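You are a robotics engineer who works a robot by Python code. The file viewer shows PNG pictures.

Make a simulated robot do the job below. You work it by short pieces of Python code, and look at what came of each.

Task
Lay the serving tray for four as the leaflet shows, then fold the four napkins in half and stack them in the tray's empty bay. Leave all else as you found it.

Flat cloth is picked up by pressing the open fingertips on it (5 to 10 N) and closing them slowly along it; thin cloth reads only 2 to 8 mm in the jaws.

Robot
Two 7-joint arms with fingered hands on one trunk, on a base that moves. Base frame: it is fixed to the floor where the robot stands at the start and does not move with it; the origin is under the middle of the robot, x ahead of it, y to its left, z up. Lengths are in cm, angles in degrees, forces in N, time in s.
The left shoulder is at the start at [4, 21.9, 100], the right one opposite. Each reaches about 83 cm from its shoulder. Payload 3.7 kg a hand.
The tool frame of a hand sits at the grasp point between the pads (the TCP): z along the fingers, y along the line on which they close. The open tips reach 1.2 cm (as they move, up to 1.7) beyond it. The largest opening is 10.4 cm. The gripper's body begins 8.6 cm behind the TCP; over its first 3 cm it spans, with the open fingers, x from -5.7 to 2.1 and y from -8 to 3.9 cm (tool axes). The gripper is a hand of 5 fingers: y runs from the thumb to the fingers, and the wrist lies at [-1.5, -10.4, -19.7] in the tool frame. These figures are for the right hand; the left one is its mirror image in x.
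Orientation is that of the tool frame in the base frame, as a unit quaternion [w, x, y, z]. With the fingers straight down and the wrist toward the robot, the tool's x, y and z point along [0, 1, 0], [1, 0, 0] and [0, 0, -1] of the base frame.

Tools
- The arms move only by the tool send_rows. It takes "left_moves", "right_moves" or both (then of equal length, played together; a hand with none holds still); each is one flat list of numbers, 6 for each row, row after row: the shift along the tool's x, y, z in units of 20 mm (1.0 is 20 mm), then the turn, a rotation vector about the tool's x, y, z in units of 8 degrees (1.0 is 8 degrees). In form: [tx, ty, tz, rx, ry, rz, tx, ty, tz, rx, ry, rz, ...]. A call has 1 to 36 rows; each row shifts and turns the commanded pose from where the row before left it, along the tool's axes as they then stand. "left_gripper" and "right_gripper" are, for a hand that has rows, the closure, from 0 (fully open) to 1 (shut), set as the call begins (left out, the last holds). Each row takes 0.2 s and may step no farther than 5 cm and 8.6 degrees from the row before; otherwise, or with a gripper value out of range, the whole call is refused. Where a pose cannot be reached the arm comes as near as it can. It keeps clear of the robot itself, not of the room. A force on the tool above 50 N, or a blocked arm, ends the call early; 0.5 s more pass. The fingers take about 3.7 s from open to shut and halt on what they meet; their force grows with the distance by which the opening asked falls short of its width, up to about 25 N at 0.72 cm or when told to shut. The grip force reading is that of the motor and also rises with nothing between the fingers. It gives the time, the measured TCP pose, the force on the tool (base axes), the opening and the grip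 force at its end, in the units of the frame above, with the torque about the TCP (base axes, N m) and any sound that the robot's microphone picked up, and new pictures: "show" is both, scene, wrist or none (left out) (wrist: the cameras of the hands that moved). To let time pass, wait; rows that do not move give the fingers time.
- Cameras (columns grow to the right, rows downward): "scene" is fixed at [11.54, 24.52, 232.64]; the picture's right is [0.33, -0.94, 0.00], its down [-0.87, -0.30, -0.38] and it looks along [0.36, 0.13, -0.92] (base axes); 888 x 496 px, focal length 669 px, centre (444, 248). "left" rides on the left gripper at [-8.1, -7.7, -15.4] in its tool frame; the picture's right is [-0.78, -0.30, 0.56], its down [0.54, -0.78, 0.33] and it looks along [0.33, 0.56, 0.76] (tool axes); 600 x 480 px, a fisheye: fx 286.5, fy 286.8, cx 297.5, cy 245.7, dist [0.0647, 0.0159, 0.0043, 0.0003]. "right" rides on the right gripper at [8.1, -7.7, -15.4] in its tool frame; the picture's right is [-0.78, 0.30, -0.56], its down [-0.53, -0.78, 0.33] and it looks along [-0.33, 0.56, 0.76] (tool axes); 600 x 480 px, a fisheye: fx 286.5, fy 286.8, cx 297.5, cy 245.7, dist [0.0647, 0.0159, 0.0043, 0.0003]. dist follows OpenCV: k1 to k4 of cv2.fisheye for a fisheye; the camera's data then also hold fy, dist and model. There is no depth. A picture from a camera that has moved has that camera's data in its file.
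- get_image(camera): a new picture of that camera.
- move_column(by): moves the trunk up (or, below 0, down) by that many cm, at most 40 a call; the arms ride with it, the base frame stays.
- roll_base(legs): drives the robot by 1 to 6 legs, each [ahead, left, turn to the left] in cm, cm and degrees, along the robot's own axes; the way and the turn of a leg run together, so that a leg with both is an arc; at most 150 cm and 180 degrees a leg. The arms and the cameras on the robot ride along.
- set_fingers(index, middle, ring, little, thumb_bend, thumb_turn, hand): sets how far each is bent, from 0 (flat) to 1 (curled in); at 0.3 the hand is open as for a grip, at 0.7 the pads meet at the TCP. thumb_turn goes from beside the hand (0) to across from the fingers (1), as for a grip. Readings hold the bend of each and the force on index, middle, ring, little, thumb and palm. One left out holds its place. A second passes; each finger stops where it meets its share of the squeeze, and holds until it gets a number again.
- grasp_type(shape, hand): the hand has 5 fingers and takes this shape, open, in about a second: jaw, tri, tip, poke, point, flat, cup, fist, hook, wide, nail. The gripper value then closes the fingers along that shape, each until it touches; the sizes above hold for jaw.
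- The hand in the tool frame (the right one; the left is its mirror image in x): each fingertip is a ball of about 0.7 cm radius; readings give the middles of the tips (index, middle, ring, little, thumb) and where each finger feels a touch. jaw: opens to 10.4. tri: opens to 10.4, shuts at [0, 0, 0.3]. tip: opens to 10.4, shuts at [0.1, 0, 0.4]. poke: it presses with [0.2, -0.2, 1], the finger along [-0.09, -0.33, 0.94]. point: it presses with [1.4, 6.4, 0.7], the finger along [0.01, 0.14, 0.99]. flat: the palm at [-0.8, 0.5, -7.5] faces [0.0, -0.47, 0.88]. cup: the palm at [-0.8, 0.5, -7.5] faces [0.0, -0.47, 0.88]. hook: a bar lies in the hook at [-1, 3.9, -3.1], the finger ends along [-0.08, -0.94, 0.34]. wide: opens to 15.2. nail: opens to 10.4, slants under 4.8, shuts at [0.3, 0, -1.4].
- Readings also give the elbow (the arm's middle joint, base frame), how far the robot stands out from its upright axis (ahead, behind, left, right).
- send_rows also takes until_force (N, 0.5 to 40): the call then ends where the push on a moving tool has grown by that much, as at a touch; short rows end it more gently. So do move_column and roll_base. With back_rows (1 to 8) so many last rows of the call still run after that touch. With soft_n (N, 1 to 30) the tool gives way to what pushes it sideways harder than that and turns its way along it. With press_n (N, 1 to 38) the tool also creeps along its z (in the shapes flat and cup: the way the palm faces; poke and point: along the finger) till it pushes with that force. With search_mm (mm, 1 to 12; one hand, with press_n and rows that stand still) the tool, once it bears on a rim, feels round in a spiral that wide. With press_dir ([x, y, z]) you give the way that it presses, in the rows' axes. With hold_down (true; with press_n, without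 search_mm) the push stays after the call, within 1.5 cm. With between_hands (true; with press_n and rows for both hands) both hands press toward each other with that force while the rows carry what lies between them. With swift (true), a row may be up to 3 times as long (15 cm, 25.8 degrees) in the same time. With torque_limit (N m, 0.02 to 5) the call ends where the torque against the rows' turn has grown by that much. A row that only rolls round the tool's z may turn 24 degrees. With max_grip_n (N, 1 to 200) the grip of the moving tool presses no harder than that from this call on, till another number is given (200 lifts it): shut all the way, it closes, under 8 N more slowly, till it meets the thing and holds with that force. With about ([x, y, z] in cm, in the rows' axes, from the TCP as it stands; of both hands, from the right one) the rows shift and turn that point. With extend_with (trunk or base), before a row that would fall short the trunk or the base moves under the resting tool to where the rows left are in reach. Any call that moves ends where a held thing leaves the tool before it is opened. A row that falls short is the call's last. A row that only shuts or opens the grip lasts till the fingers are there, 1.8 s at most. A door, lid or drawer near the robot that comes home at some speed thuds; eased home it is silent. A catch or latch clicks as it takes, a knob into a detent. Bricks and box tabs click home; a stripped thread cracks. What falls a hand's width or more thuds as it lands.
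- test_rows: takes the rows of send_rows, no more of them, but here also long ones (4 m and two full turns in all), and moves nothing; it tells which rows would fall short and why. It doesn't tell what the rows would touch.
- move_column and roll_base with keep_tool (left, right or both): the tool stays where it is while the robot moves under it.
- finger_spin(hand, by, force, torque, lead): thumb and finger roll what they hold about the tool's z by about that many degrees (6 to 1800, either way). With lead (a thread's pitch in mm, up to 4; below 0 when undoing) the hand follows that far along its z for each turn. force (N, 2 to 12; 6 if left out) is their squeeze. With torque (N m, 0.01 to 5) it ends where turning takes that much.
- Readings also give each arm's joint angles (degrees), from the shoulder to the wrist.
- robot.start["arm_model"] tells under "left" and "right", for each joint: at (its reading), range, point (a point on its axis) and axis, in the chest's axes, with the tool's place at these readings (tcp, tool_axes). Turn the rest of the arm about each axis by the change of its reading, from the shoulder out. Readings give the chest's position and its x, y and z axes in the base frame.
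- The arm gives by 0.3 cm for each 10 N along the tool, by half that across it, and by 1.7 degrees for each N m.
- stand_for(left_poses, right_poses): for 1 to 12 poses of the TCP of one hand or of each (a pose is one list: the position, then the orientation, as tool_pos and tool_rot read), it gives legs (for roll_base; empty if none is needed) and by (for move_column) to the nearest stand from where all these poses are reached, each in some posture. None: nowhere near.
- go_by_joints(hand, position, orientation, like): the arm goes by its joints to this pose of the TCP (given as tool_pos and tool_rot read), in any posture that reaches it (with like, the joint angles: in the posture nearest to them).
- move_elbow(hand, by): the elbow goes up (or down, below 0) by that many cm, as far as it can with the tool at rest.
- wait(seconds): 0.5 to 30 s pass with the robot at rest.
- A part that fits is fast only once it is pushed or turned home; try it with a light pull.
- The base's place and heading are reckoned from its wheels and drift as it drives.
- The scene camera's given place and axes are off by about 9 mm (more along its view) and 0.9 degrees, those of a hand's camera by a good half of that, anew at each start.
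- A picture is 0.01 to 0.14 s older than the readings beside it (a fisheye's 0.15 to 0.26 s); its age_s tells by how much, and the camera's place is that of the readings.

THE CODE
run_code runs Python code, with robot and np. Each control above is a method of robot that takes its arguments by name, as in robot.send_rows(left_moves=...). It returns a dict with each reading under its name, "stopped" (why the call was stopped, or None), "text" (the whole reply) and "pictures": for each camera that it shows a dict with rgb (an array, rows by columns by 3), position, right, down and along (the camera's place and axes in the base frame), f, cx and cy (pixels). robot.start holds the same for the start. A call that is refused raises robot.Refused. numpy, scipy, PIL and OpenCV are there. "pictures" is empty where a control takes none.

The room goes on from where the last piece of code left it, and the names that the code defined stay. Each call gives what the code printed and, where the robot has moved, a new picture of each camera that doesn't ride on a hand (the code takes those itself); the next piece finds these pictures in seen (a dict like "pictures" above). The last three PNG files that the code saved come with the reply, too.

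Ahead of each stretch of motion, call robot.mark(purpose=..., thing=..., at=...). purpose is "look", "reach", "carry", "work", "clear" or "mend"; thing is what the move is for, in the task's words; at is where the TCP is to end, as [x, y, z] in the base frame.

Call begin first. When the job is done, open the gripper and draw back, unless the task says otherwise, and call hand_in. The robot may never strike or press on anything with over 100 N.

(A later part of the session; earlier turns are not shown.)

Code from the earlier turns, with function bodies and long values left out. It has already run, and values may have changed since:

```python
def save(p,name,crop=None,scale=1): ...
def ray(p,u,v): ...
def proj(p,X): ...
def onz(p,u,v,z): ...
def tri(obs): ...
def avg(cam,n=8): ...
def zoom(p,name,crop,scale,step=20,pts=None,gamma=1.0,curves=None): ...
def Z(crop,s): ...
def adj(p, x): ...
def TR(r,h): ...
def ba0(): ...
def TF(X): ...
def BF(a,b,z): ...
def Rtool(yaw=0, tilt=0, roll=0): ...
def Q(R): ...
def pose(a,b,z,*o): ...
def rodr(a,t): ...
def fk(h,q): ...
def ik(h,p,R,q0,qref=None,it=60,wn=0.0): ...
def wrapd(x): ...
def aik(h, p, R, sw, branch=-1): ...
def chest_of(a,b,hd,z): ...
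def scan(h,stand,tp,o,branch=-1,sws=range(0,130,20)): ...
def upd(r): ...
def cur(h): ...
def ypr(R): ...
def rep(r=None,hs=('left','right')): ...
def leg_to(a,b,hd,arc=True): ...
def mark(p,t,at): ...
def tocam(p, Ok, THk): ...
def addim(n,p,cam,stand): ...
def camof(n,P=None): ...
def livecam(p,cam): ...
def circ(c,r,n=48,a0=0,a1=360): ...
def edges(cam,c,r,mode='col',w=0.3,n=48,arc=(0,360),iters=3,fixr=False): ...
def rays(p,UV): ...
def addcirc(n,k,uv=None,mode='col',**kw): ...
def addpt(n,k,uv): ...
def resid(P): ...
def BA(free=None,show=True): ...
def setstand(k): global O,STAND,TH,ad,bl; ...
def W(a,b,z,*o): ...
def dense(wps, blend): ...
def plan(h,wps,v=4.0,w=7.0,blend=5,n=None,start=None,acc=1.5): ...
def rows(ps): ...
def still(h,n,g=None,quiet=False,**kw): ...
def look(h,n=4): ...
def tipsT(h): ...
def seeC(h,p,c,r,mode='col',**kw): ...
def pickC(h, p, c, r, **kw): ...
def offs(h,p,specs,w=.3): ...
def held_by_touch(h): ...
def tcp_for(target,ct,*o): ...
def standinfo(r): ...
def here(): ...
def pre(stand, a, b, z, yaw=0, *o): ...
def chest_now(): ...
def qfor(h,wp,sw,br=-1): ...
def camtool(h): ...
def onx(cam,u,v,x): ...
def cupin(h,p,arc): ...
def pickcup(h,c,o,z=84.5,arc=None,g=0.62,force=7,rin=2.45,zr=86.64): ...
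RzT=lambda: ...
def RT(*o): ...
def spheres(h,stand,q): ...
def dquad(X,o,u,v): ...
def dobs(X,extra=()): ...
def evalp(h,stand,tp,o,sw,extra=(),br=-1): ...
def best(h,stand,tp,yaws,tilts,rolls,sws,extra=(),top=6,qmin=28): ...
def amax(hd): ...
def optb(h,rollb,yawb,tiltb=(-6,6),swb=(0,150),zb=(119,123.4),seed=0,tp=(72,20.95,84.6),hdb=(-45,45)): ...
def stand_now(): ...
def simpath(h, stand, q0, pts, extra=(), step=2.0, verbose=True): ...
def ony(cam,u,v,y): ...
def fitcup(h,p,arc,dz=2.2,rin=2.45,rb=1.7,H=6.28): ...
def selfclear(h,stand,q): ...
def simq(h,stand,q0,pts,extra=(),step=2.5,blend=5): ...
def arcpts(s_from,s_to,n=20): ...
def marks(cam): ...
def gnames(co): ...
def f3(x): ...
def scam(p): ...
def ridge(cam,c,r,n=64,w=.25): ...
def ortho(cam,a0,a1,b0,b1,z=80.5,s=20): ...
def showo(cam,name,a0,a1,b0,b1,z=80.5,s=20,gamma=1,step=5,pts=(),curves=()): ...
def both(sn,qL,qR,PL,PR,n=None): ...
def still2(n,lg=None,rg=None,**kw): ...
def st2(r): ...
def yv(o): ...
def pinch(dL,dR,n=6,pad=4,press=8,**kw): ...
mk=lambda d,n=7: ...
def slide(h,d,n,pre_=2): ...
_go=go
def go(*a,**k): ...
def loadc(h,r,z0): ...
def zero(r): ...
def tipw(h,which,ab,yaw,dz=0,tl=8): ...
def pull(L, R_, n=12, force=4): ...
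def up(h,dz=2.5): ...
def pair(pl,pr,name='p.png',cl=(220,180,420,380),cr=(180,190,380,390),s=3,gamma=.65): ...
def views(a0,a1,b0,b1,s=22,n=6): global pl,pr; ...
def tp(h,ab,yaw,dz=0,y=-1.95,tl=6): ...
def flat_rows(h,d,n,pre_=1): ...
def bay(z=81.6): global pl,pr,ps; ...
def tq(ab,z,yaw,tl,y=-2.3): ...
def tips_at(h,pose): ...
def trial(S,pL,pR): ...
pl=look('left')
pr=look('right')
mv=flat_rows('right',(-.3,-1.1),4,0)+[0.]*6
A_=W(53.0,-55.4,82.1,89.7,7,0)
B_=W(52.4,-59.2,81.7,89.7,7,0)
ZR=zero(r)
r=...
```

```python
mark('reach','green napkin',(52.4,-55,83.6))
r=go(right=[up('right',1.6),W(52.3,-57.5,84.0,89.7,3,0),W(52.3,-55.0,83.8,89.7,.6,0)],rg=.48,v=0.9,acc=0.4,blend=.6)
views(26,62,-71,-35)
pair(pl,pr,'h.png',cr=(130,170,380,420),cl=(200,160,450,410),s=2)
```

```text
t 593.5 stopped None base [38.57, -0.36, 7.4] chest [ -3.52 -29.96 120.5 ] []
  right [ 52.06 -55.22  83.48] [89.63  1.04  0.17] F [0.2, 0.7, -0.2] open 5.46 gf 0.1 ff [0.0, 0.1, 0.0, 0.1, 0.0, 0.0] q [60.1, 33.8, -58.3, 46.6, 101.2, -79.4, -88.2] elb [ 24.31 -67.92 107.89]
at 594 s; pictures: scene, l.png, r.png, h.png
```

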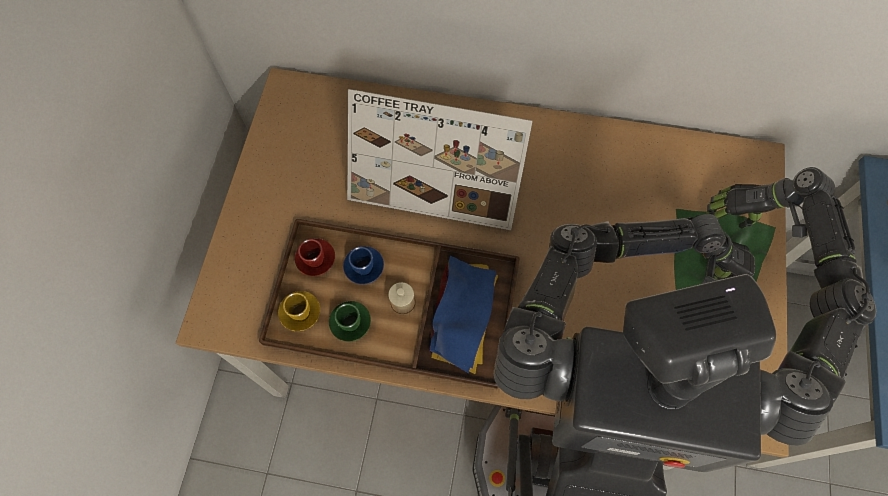

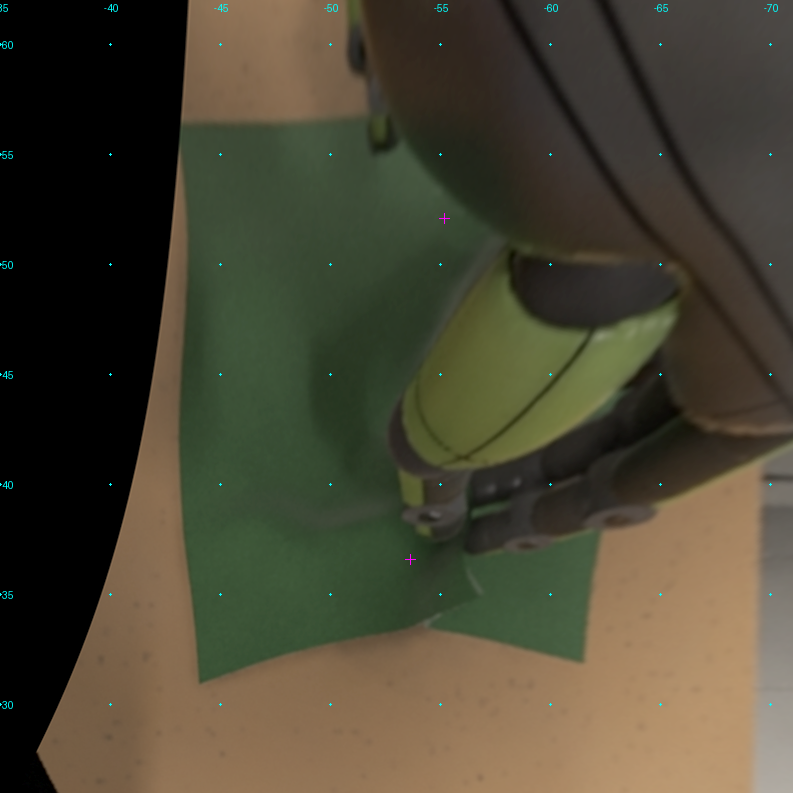

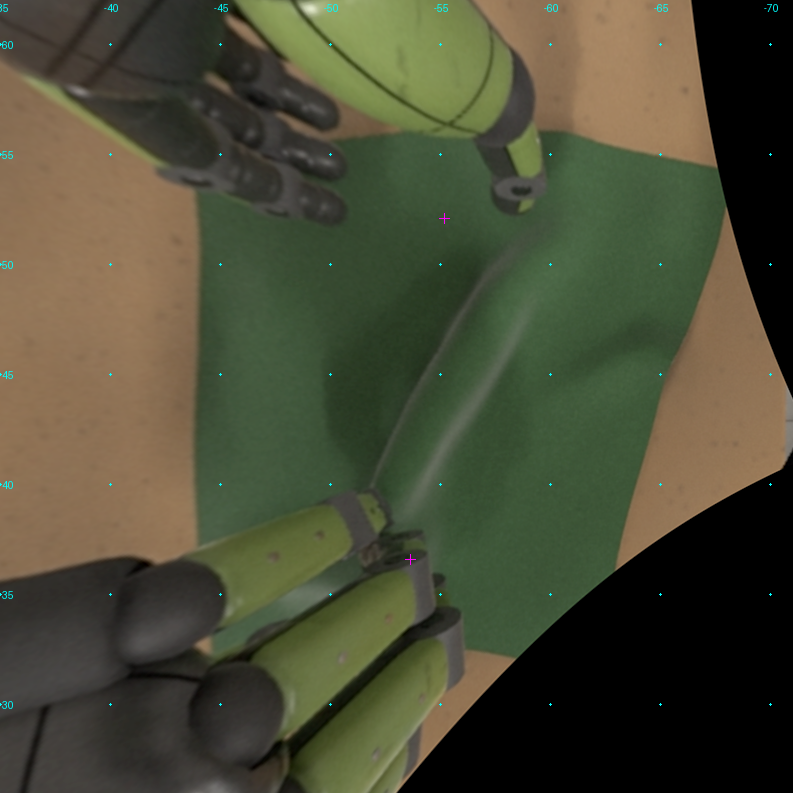

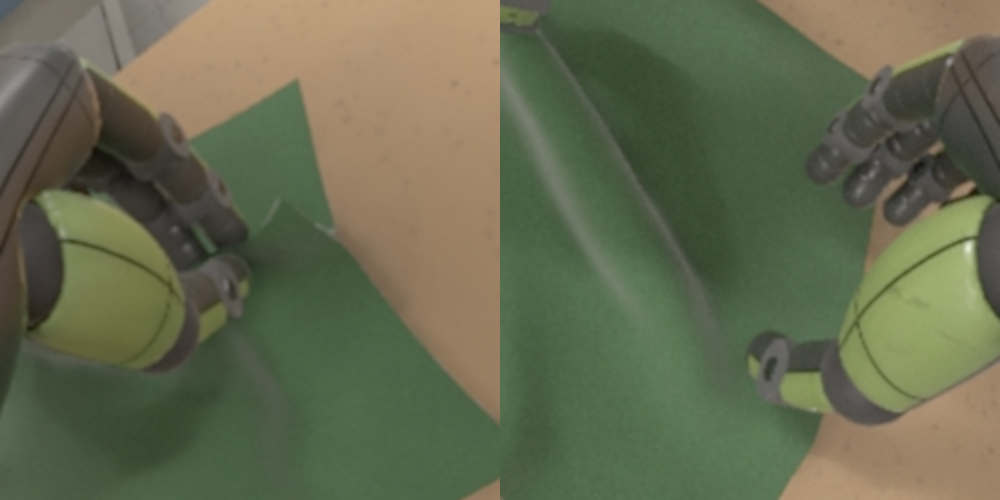

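```python
mark('work','fold the green napkin',(35.3,-54.3,87))
r=_go(left=[W(35.3,-54.3,87.0,-90,1,0)],v=0.5,acc=0.25,blend=.6)
views(26,62,-71,-35)
pair(pl,pr,'h.png',cr=(130,170,380,420),cl=(200,160,450,410),s=2)
```

```text
t 595.5 stopped None base [38.57, -0.36, 7.4] chest [ -3.53 -29.97 120.5 ] []
  left [ 35.28 -54.29  87.  ] [-90.02   0.79  -0.28] F [0.1, -0.1, -0.1] open 0.73 gf 6.8 ff [0.0, 0.0, 0.1, 0.1, 0.0, 0.0] q [65.7, -9.8, -85.1, 68.3, 74.4, -52.5, -16.0] elb [ 28.3  -15.2  108.01]
at 595 s; pictures: scene, l.png, r.png, h.png
```

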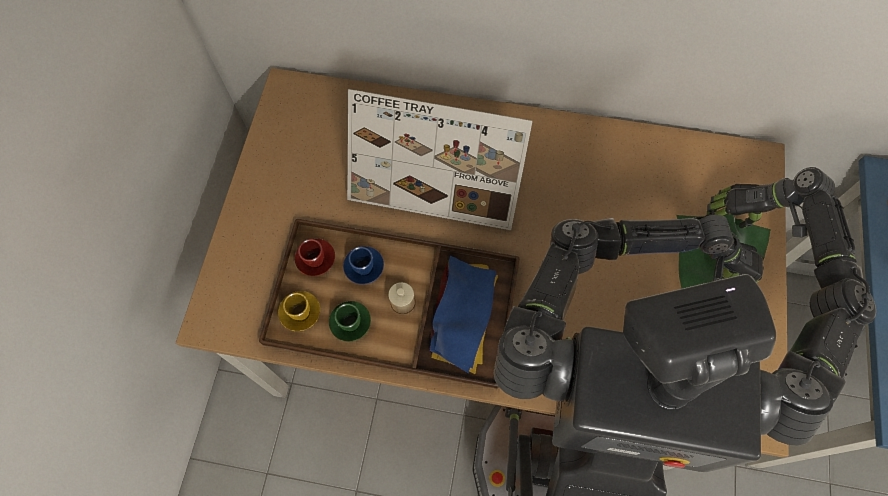

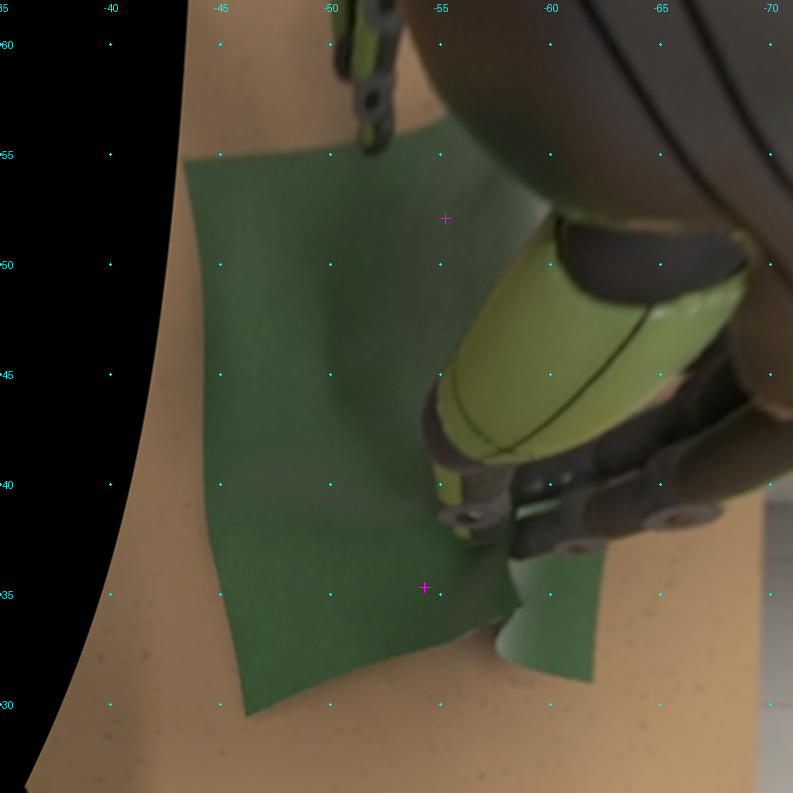

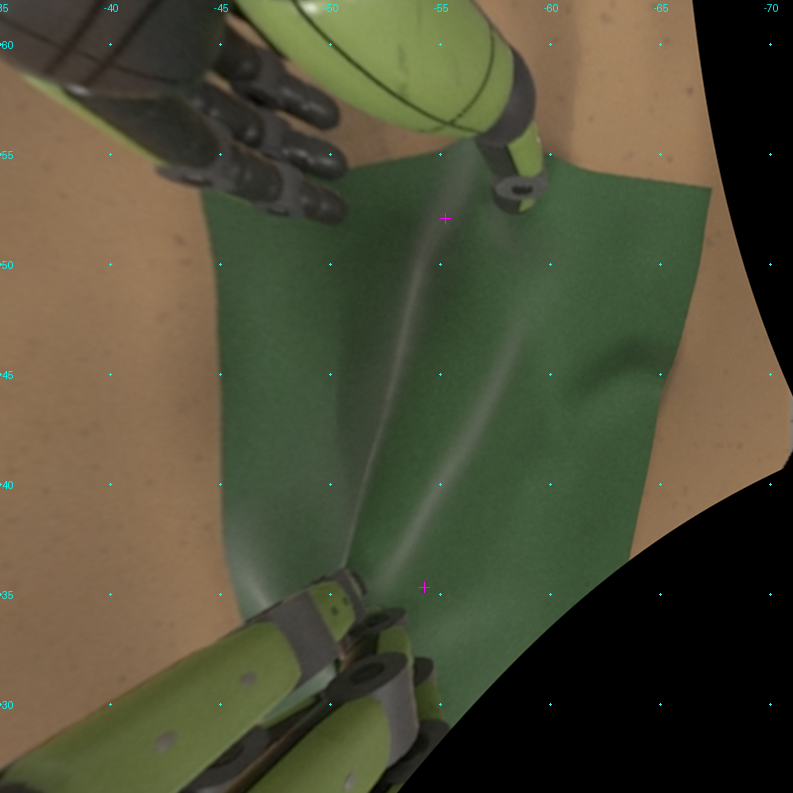

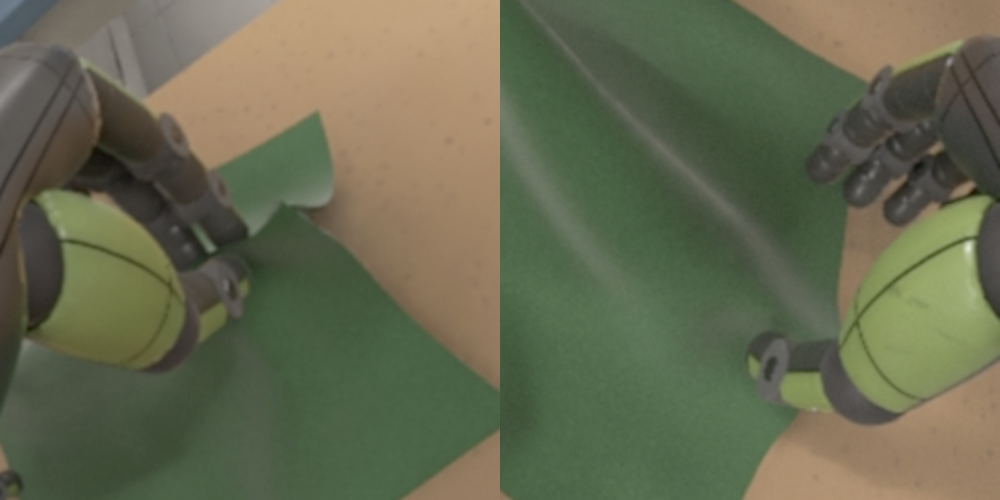

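```python
mark('reach','green napkin',(51.1,-55.4,81.3))
r=_go(right=[W(51.1,-55.4,83.0,89.7,.4,0),W(51.1,-55.4,81.7,89.7,.4,0)],rg=.52,v=0.5,acc=0.3,blend=.4,pad=1,max_grip_n=7.5)
ZR=zero(r)
r=upd(robot.send_rows(right_moves=[0.]*24,press_n=6.5,max_grip_n=7.5))
rep(r,['right']);print(loadc('right',r,ZR));st2(r)
views(26,62,-71,-35)
pair(pl,pr,'h.png',cr=(130,170,380,420),cl=(200,160,450,410),s=2)
```

```text
t 596.9 stopped None base [38.57, -0.36, 7.4] chest [ -3.54 -29.97 120.5 ] []
  right [ 51.11 -55.39  81.68] [89.63  0.34 -0.02] F [0.2, 0.8, -0.2] open 5.0 gf 0.0 ff [0.0, 0.0, 0.1, 0.1, 0.0, 0.1] q [57.6, 34.8, -58.3, 48.9, 100.4, -77.5, -88.1] elb [ 23.43 -68.41 106.98]
t 597.9 stopped None base [38.57, -0.36, 7.4] chest [ -3.65 -29.93 120.5 ] []
  right [ 51.11 -55.38  81.18] [89.52  0.33 -0.25] F [-0.3, 0.6, 6.9] open 5.0 gf 0.1 ff [0.1, 0.1, 0.0, 0.1, 0.1, 0.1] q [57.3, 34.3, -58.1, 47.7, 100.3, -77.1, -89.1] elb [ 23.57 -68.11 106.79]
(np.float64(-2.520691716467087), array([ 0.49, -0.1 , -7.1 ]))
left None [0.04, 0.04, -0.02] [[-0.65, 0.91, 0.34], [1.11, 0.73, 0.32], [2.7, 0.49, -0.06], [4.37, 0.6, -1.2], [0.01, -0.61, 0.04]] [0.17, 0.0, -0.14]
right None [-0.27, 0.0, 0.02] [[0.63, 3.08, 0.41], [-1.1, 3.24, 0.43], [-2.78, 3.21, -0.01], [-4.26, 3.5, -1.32], [0.04, -3.27, 0.35]] [0.18, 0.64, 2.31]
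at 598 s; pictures: scene, l.png, r.png, h.png
```

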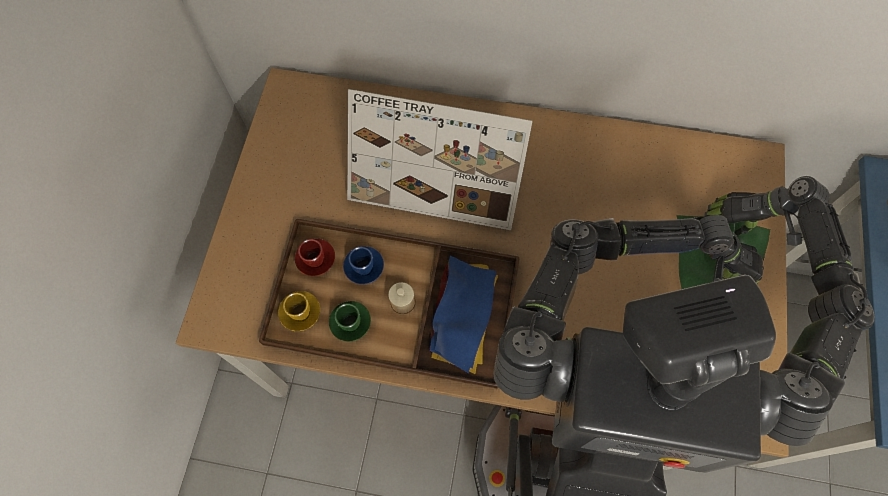

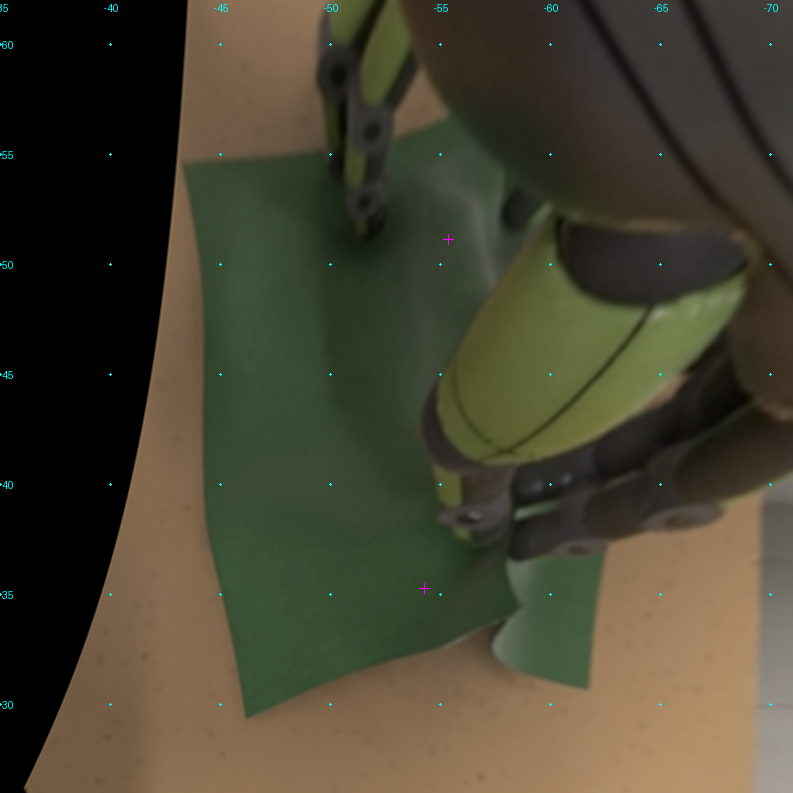

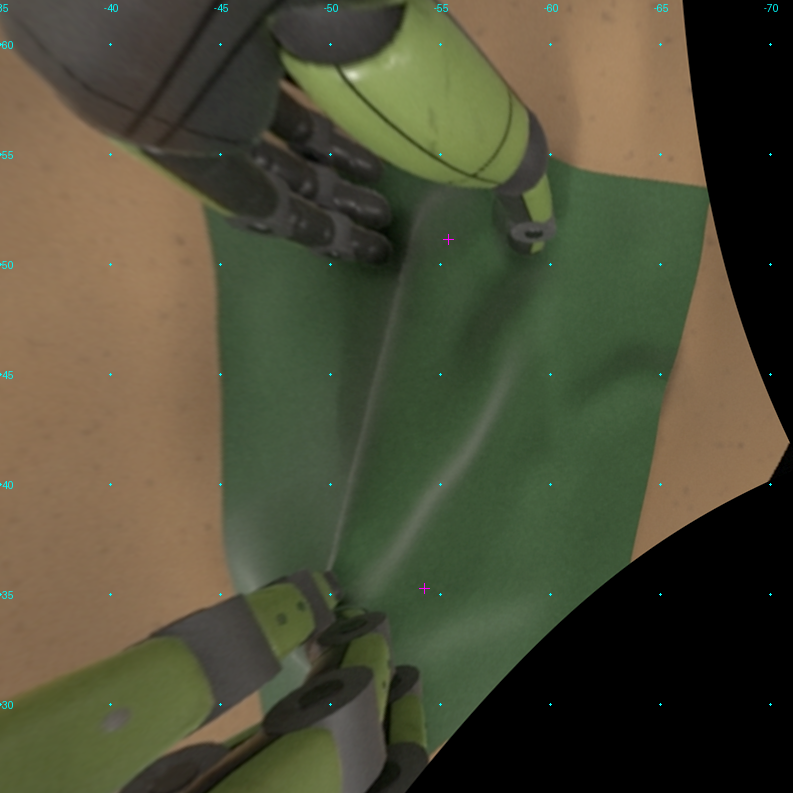

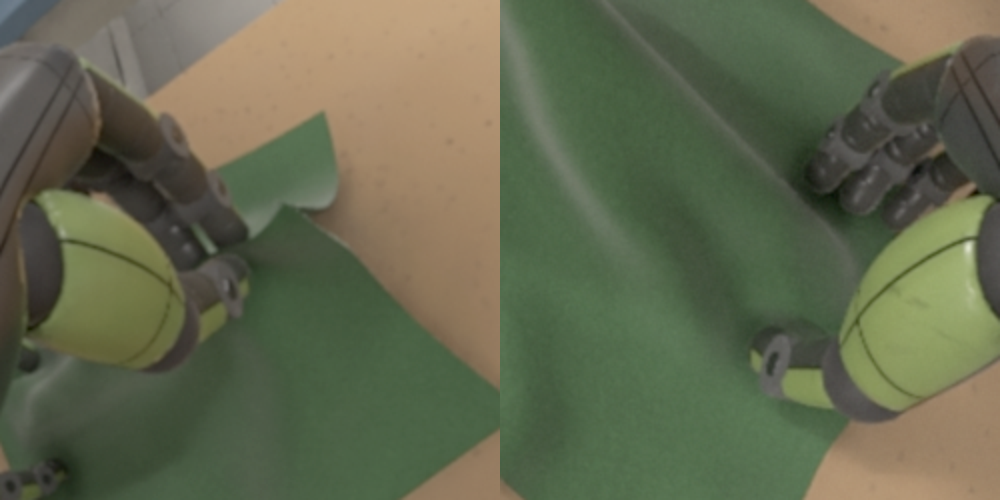

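```python
r=upd(robot.send_rows(right_moves=[0.]*18,right_gripper=.66,press_n=6.5,max_grip_n=7.5))
print(r['stopped'],r['right_opening'],loadc('right',r,ZR))
r=upd(robot.send_rows(right_moves=[0.]*12,press_n=6.5,max_grip_n=7.5))
print(r['stopped'],r['right_opening'],loadc('right',r,ZR))
views(26,62,-71,-35)
pair(pl,pr,'h.png',cr=(130,170,380,420),cl=(200,160,450,410),s=2)
rep(r,['right']);st2(r)
```

```text
stopped in row 3 (right hand): the held thing left the tool; the commanded pose is now the measured one 3.6 (np.float64(-1.670793498207202), array([-0.03,  0.2 , -0.8 ]))
None 3.64 (np.float64(-1.587388630372644), array([ 1.56,  0.18, -7.01]))
t 600.6 stopped None base [38.56, -0.36, 7.4] chest [ -3.67 -29.91 120.48] []
  right [ 51.17 -55.53  81.22] [89.52 -0.13 -0.22] F [-1.4, 0.8, 6.8] open 3.64 gf 0.2 ff [0.1, 0.0, 0.1, 0.0, 0.1, 0.2] q [57.5, 34.2, -58.1, 47.4, 99.9, -77.3, -89.0] elb [ 23.58 -68.03 106.78]
left None [0.04, 0.03, -0.02] [[-0.65, 0.91, 0.34], [1.11, 0.73, 0.32], [2.7, 0.49, -0.06], [4.37, 0.6, -1.2], [0.01, -0.61, 0.04]] [0.14, -0.03, -0.05]
right None [-0.2, 0.01, 0.05] [[0.58, 2.46, 0.41], [-1.06, 2.59, 0.39], [-2.78, 2.51, -0.07], [-4.17, 2.68, -1.27], [0.0, -2.6, 0.25]] [-0.53, 0.81, 5.17]
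at 601 s; pictures: scene, l.png, r.png, h.png
```

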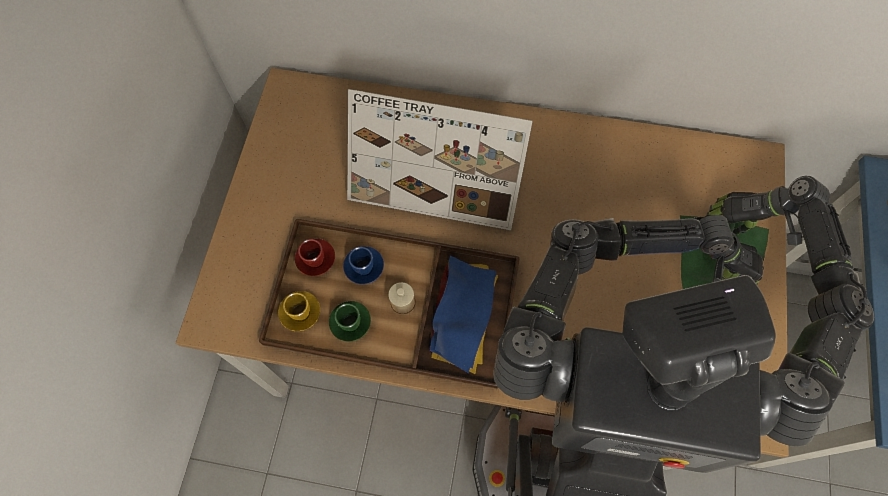

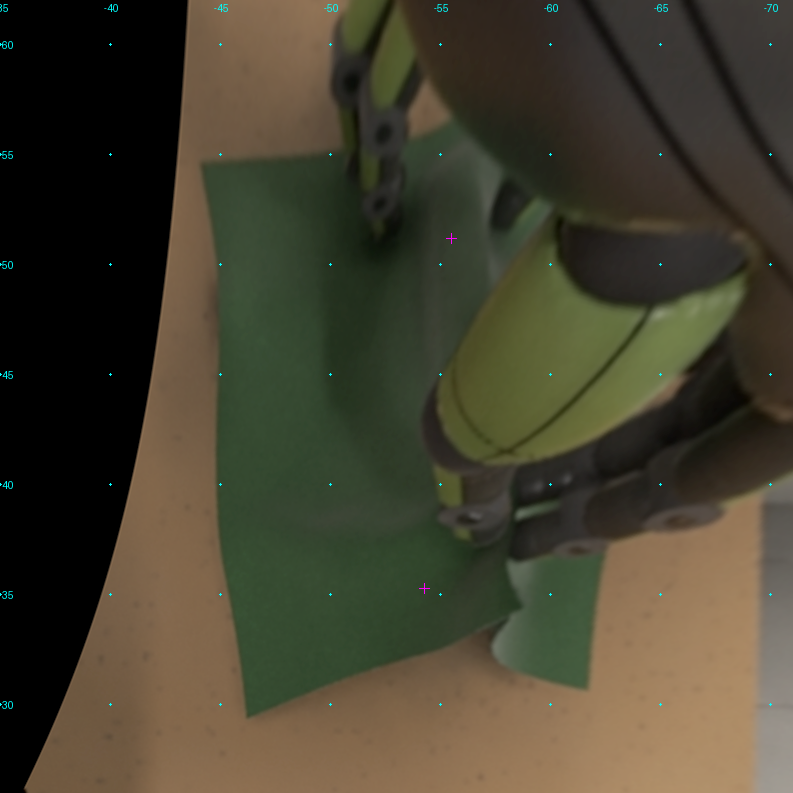

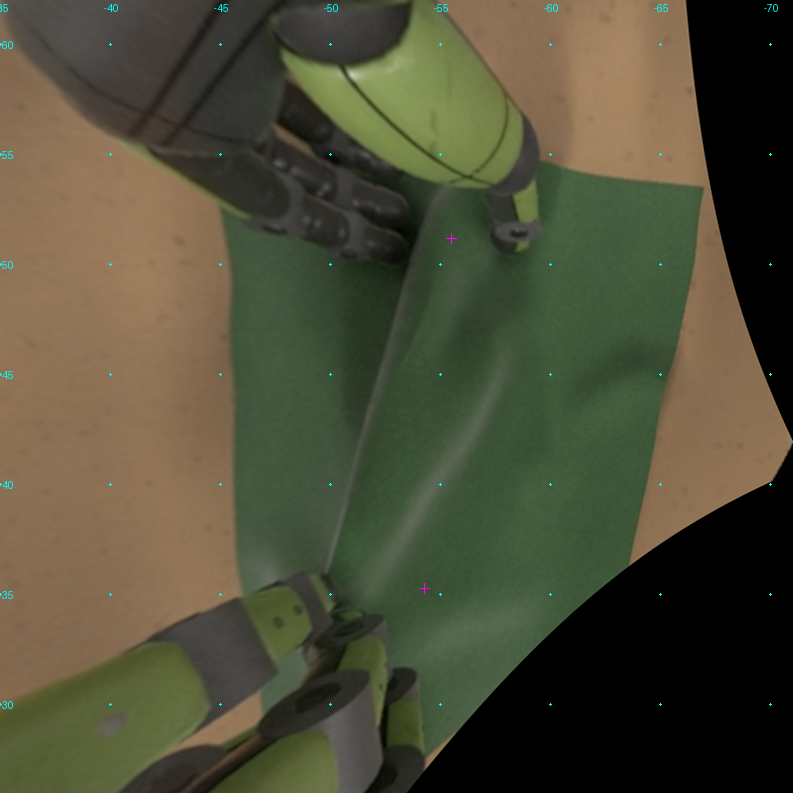

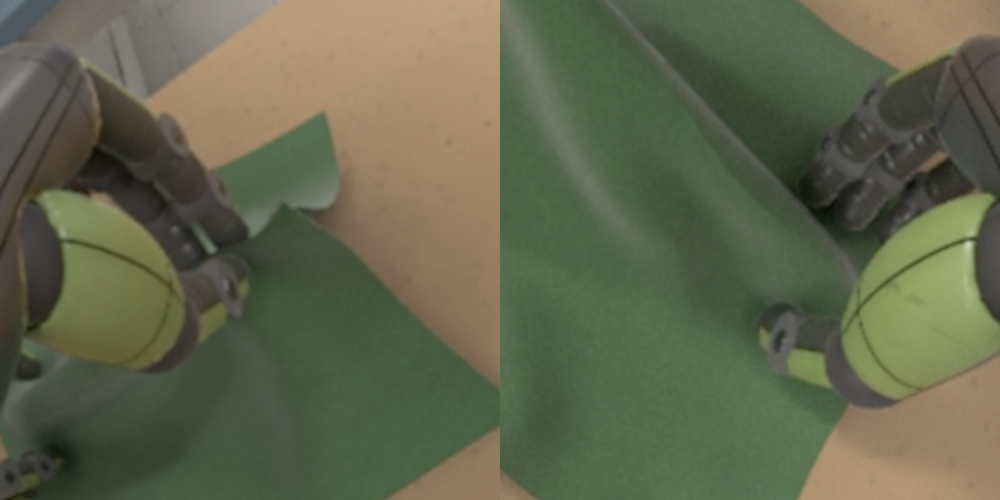

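```python
r=_go(right=[W(51.15,-55.5,81.6,89.6,0.2,0)],v=0.3,acc=0.3,blend=.1,max_grip_n=6.5)
r=upd(robot.send_rows(right_moves=[0.]*18,right_gripper=.83,max_grip_n=6.5))
views(26,62,-71,-35)
pair(pl,pr,'h.png')
rep(r,['right']);st2(r)
```

```text
t 601.2 stopped None base [38.56, -0.36, 7.4] chest [ -3.55 -29.95 120.48] []
  right [ 51.11 -55.55  81.21] [89.52 -0.12 -0.11] F [0.0, 1.0, 2.0] open 3.6 gf 0.1 ff [0.0, 0.0, 0.0, 0.0, 0.0, 0.0] q [57.3, 34.5, -58.0, 48.1, 99.9, -77.3, -88.7] elb [ 23.47 -68.2  106.79]
t 602.9 stopped None base [38.57, -0.36, 7.4] chest [ -3.54 -29.97 120.49] []
  right [ 51.1  -55.49  81.2 ] [89.41  0.46  0.09] F [0.2, 0.8, -0.3] open 1.54 gf 2.1 ff [0.1, 0.0, 0.0, 0.0, 0.0, 0.0] q [57.2, 34.4, -57.8, 47.9, 100.1, -77.4, -88.8] elb [ 23.47 -68.2  106.7 ]
left None [0.04, 0.03, -0.02] [[-0.65, 0.91, 0.34], [1.11, 0.73, 0.32], [2.7, 0.49, -0.06], [4.37, 0.6, -1.2], [0.01, -0.61, 0.04]] [0.06, 0.0, -0.02]
right None [-0.09, 0.02, 0.06] [[0.58, 1.32, 0.31], [-1.14, 1.39, 0.32], [-2.8, 1.1, -0.01], [-4.28, 1.22, -1.29], [0.04, -1.07, 0.12]] [0.16, 0.18, 1.09]
at 603 s; pictures: scene, l.png, r.png, h.png
```

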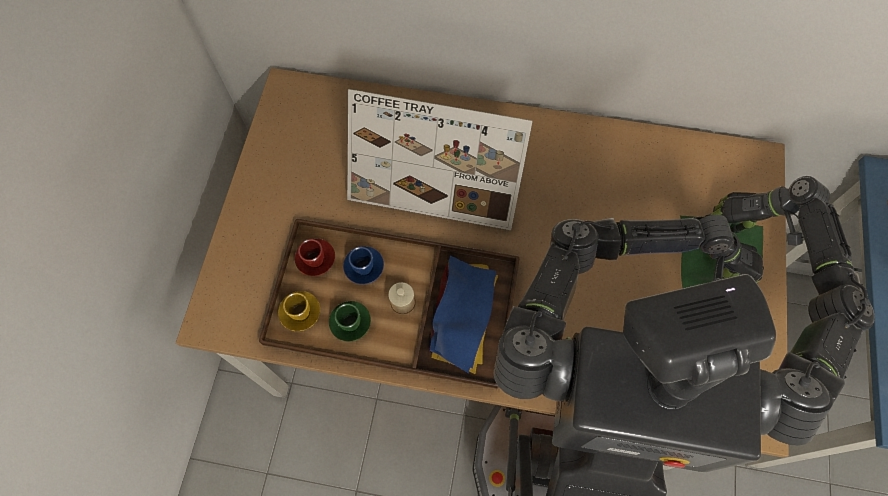

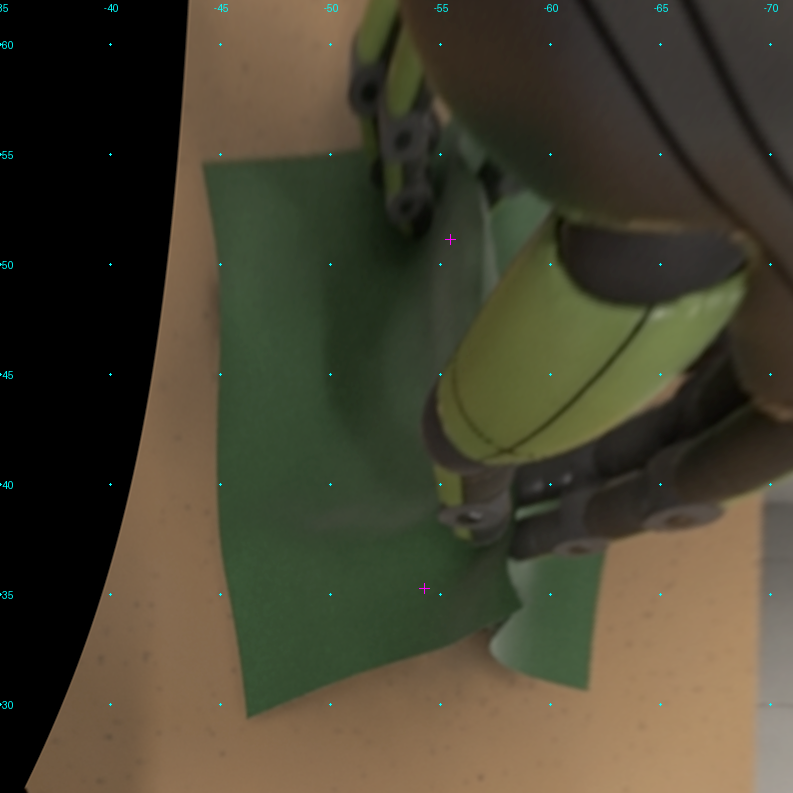

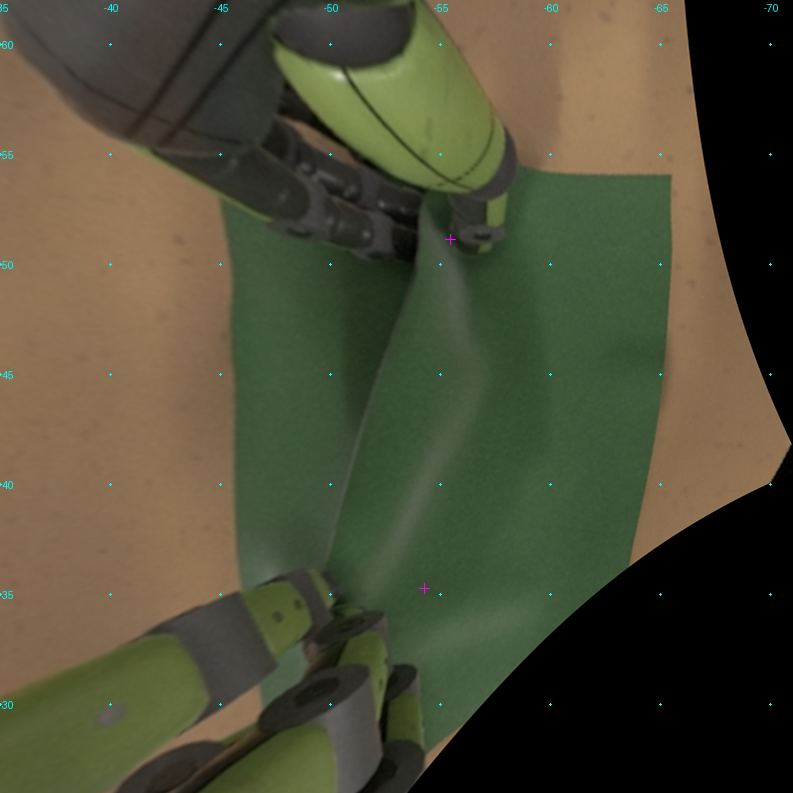

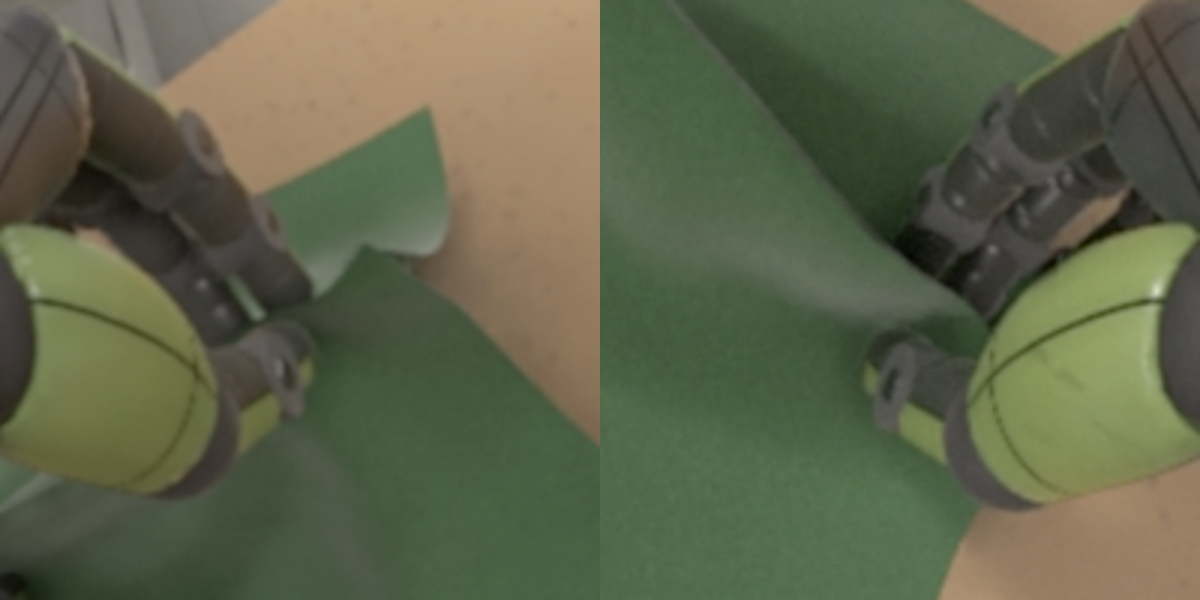

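```python
r=upd(robot.send_rows(right_moves=[0.]*18,right_gripper=1,max_grip_n=6.5))
rep(r,['right']);st2(r)
if not r['stopped'] and r['right_grasp_force']>5:
    mark('work','fold the green napkin',(52,-55.2,87))
    r=_go(left=[W(35.0,-54.3,87.6,-90,1,0)],right=[W(51.2,-55.5,82.6,89.6,0.5,0),W(52.0,-55.2,87.2,90,1,0)],v=0.55,acc=0.2,blend=1,max_grip_n=6.5)
    st2(r)
views(26,62,-71,-35)
pair(pl,pr,'h.png')
```

```text
t 604.1 stopped None base [38.57, -0.36, 7.4] chest [ -3.54 -29.97 120.49] []
  right [ 51.11 -55.5   81.22] [89.41  0.46  0.09] F [0.2, 1.1, 0.1] open 0.94 gf 6.9 ff [0.1, 0.1, 0.0, 0.0, 0.1, 0.0] q [57.2, 34.4, -57.8, 47.9, 100.1, -77.4, -88.8] elb [ 23.47 -68.23 106.79]
left None [0.03, 0.03, -0.01] [[-0.65, 0.91, 0.34], [1.11, 0.73, 0.32], [2.7, 0.49, -0.06], [4.37, 0.6, -1.2], [0.01, -0.61, 0.04]] [0.05, 0.0, -0.04]
right None [-0.09, 0.01, 0.05] [[0.63, 0.88, 0.25], [-1.07, 0.97, 0.28], [-2.82, 0.6, 0.02], [-4.26, 0.79, -1.31], [0.14, -0.58, 0.08]] [0.12, 0.88, -0.14]
t 607.5 stopped None base [38.57, -0.36, 7.4] chest [ -3.54 -29.97 120.49] []
  left [ 35.02 -54.31  87.56] [-90.02   0.79  -0.28] F [0.1, 0.0, -0.1] open 0.73 gf 6.3 ff [0.0, 0.0, 0.0, 0.0, 0.0, 0.0] q [66.2, -9.6, -84.9, 69.5, 74.1, -53.0, -14.9] elb [ 28.52 -15.12 108.2 ]
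  right [ 51.96 -55.15  87.22] [90.43  1.04  0.16] F [0.2, 0.7, -0.3] open 0.88 gf 6.5 ff [0.0, 0.1, 0.0, 0.1, 0.1, 0.0] q [61.9, 35.8, -56.3, 51.7, 100.1, -82.9, -83.8] elb [ 24.18 -68.88 108.9 ]
left None [0.02, 0.04, -0.02] [[-0.65, 0.91, 0.34], [1.11, 0.73, 0.32], [2.7, 0.49, -0.06], [4.37, 0.6, -1.2], [0.01, -0.61, 0.04]] None
right None [-0.07, 0.03, 0.06] [[0.63, 0.88, 0.25], [-1.11, 0.83, 0.29], [-2.82, 0.6, 0.02], [-4.26, 0.79, -1.31], [0.14, -0.58, 0.08]] None
at 607 s; pictures: scene, l.png, r.png, h.png
```

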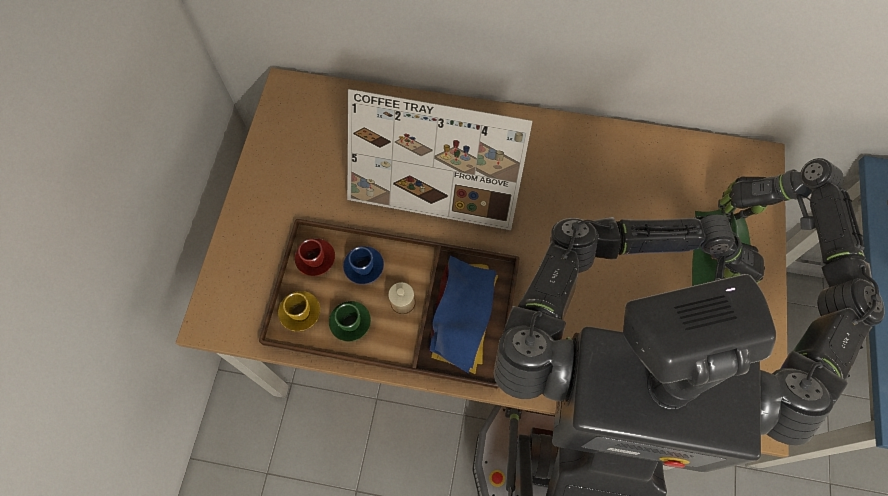

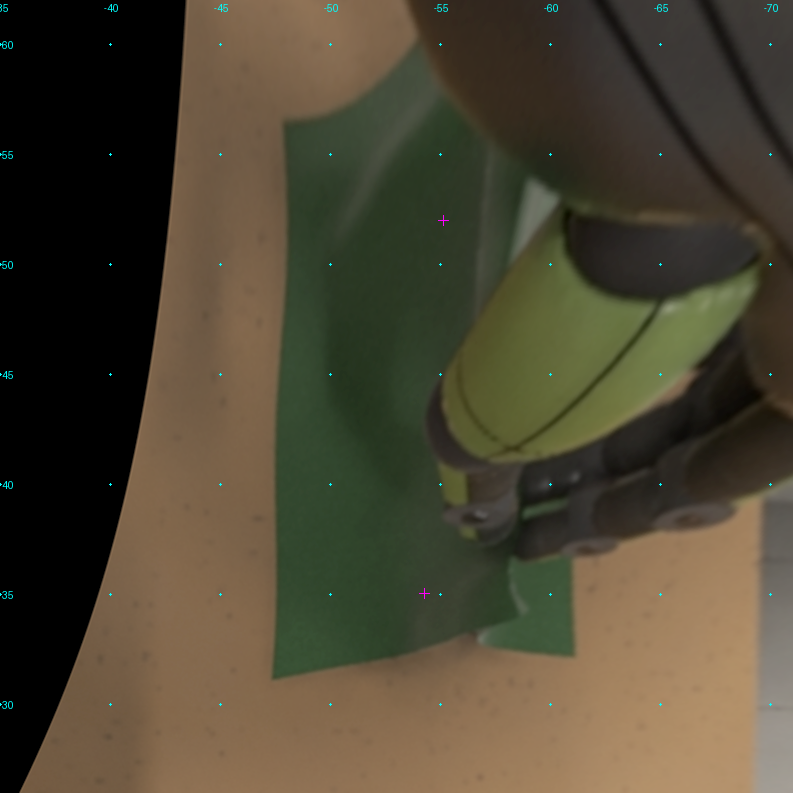

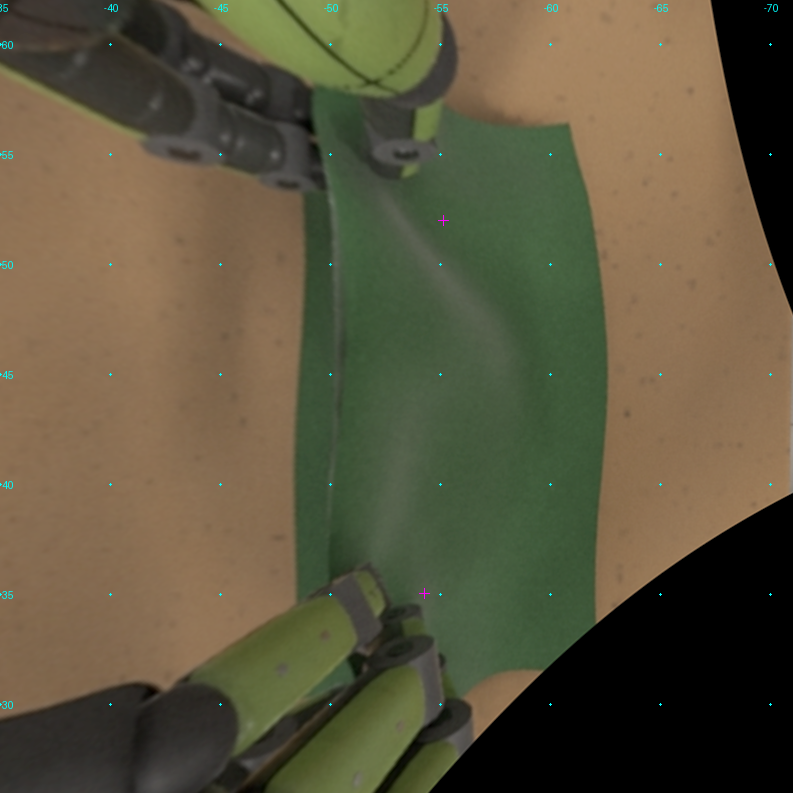

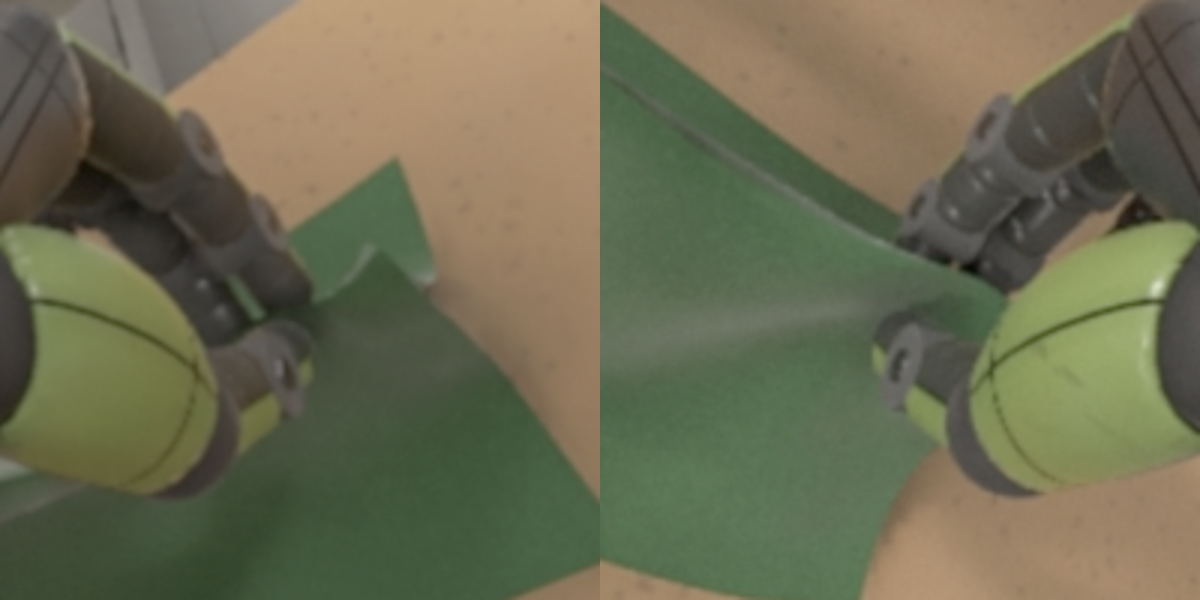

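```python
S=(-21.5,0,0)
pL=pre(S,10.4,-17,94,-90,0,0); pR=pre(S,27.35,-17.8,93.3,90,0,0)
print(pL,pR)
mark('carry','green napkin',pL[:3])
r=_go(left=[W(35.0,-54.3,93.5,-90,0,0),W(*pL)],right=[W(51.95,-55.1,92.8,90,0,0),W(*pR)],v=1.1,acc=0.3,blend=2,max_grip_n=6.5)
st2(r)
views(20,56,-65,-29)
pair(pl,pr,'p.png')
```

```text
(np.float64(28.090247448266588), np.float64(-46.42860213979153), 94, np.float64(-89.96105029469766), 0, 0) (np.float64(45.04078737216297), np.float64(-47.21707933565396), 93.3, np.float64(90.03894970530234), 0, 0)
t 611.5 stopped None base [38.57, -0.36, 7.4] chest [ -3.58 -29.91 120.52] []
  left [ 28.08 -46.39  93.98] [-89.79   0.24   0.21] F [0.2, 0.0, -0.1] open 0.73 gf 6.5 ff [0.1, 0.0, 0.0, 0.1, 0.1, 0.0] q [74.3, 6.1, -87.5, 103.8, 69.6, -57.5, 8.2] elb [ 30.66  -6.41 112.11]
  right [ 45.11 -47.19  93.23] [89.98 -0.26 -0.44] F [0.1, 0.6, -0.2] open 0.88 gf 6.2 ff [0.1, 0.0, 0.0, 0.0, 0.1, 0.0] q [59.9, 44.2, -57.4, 87.0, 97.9, -77.1, -56.2] elb [ 21.27 -72.56 109.51]
left None [0.02, 0.04, -0.02] [[-0.65, 0.91, 0.34], [1.11, 0.73, 0.32], [2.7, 0.49, -0.06], [4.37, 0.6, -1.2], [0.01, -0.61, 0.04]] None
right None [-0.06, 0.02, 0.05] [[0.63, 0.88, 0.25], [-1.11, 0.83, 0.29], [-2.82, 0.6, 0.02], [-4.26, 0.79, -1.31], [0.14, -0.58, 0.08]] None
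at 612 s; pictures: scene, r.png, h.png, p.png
```

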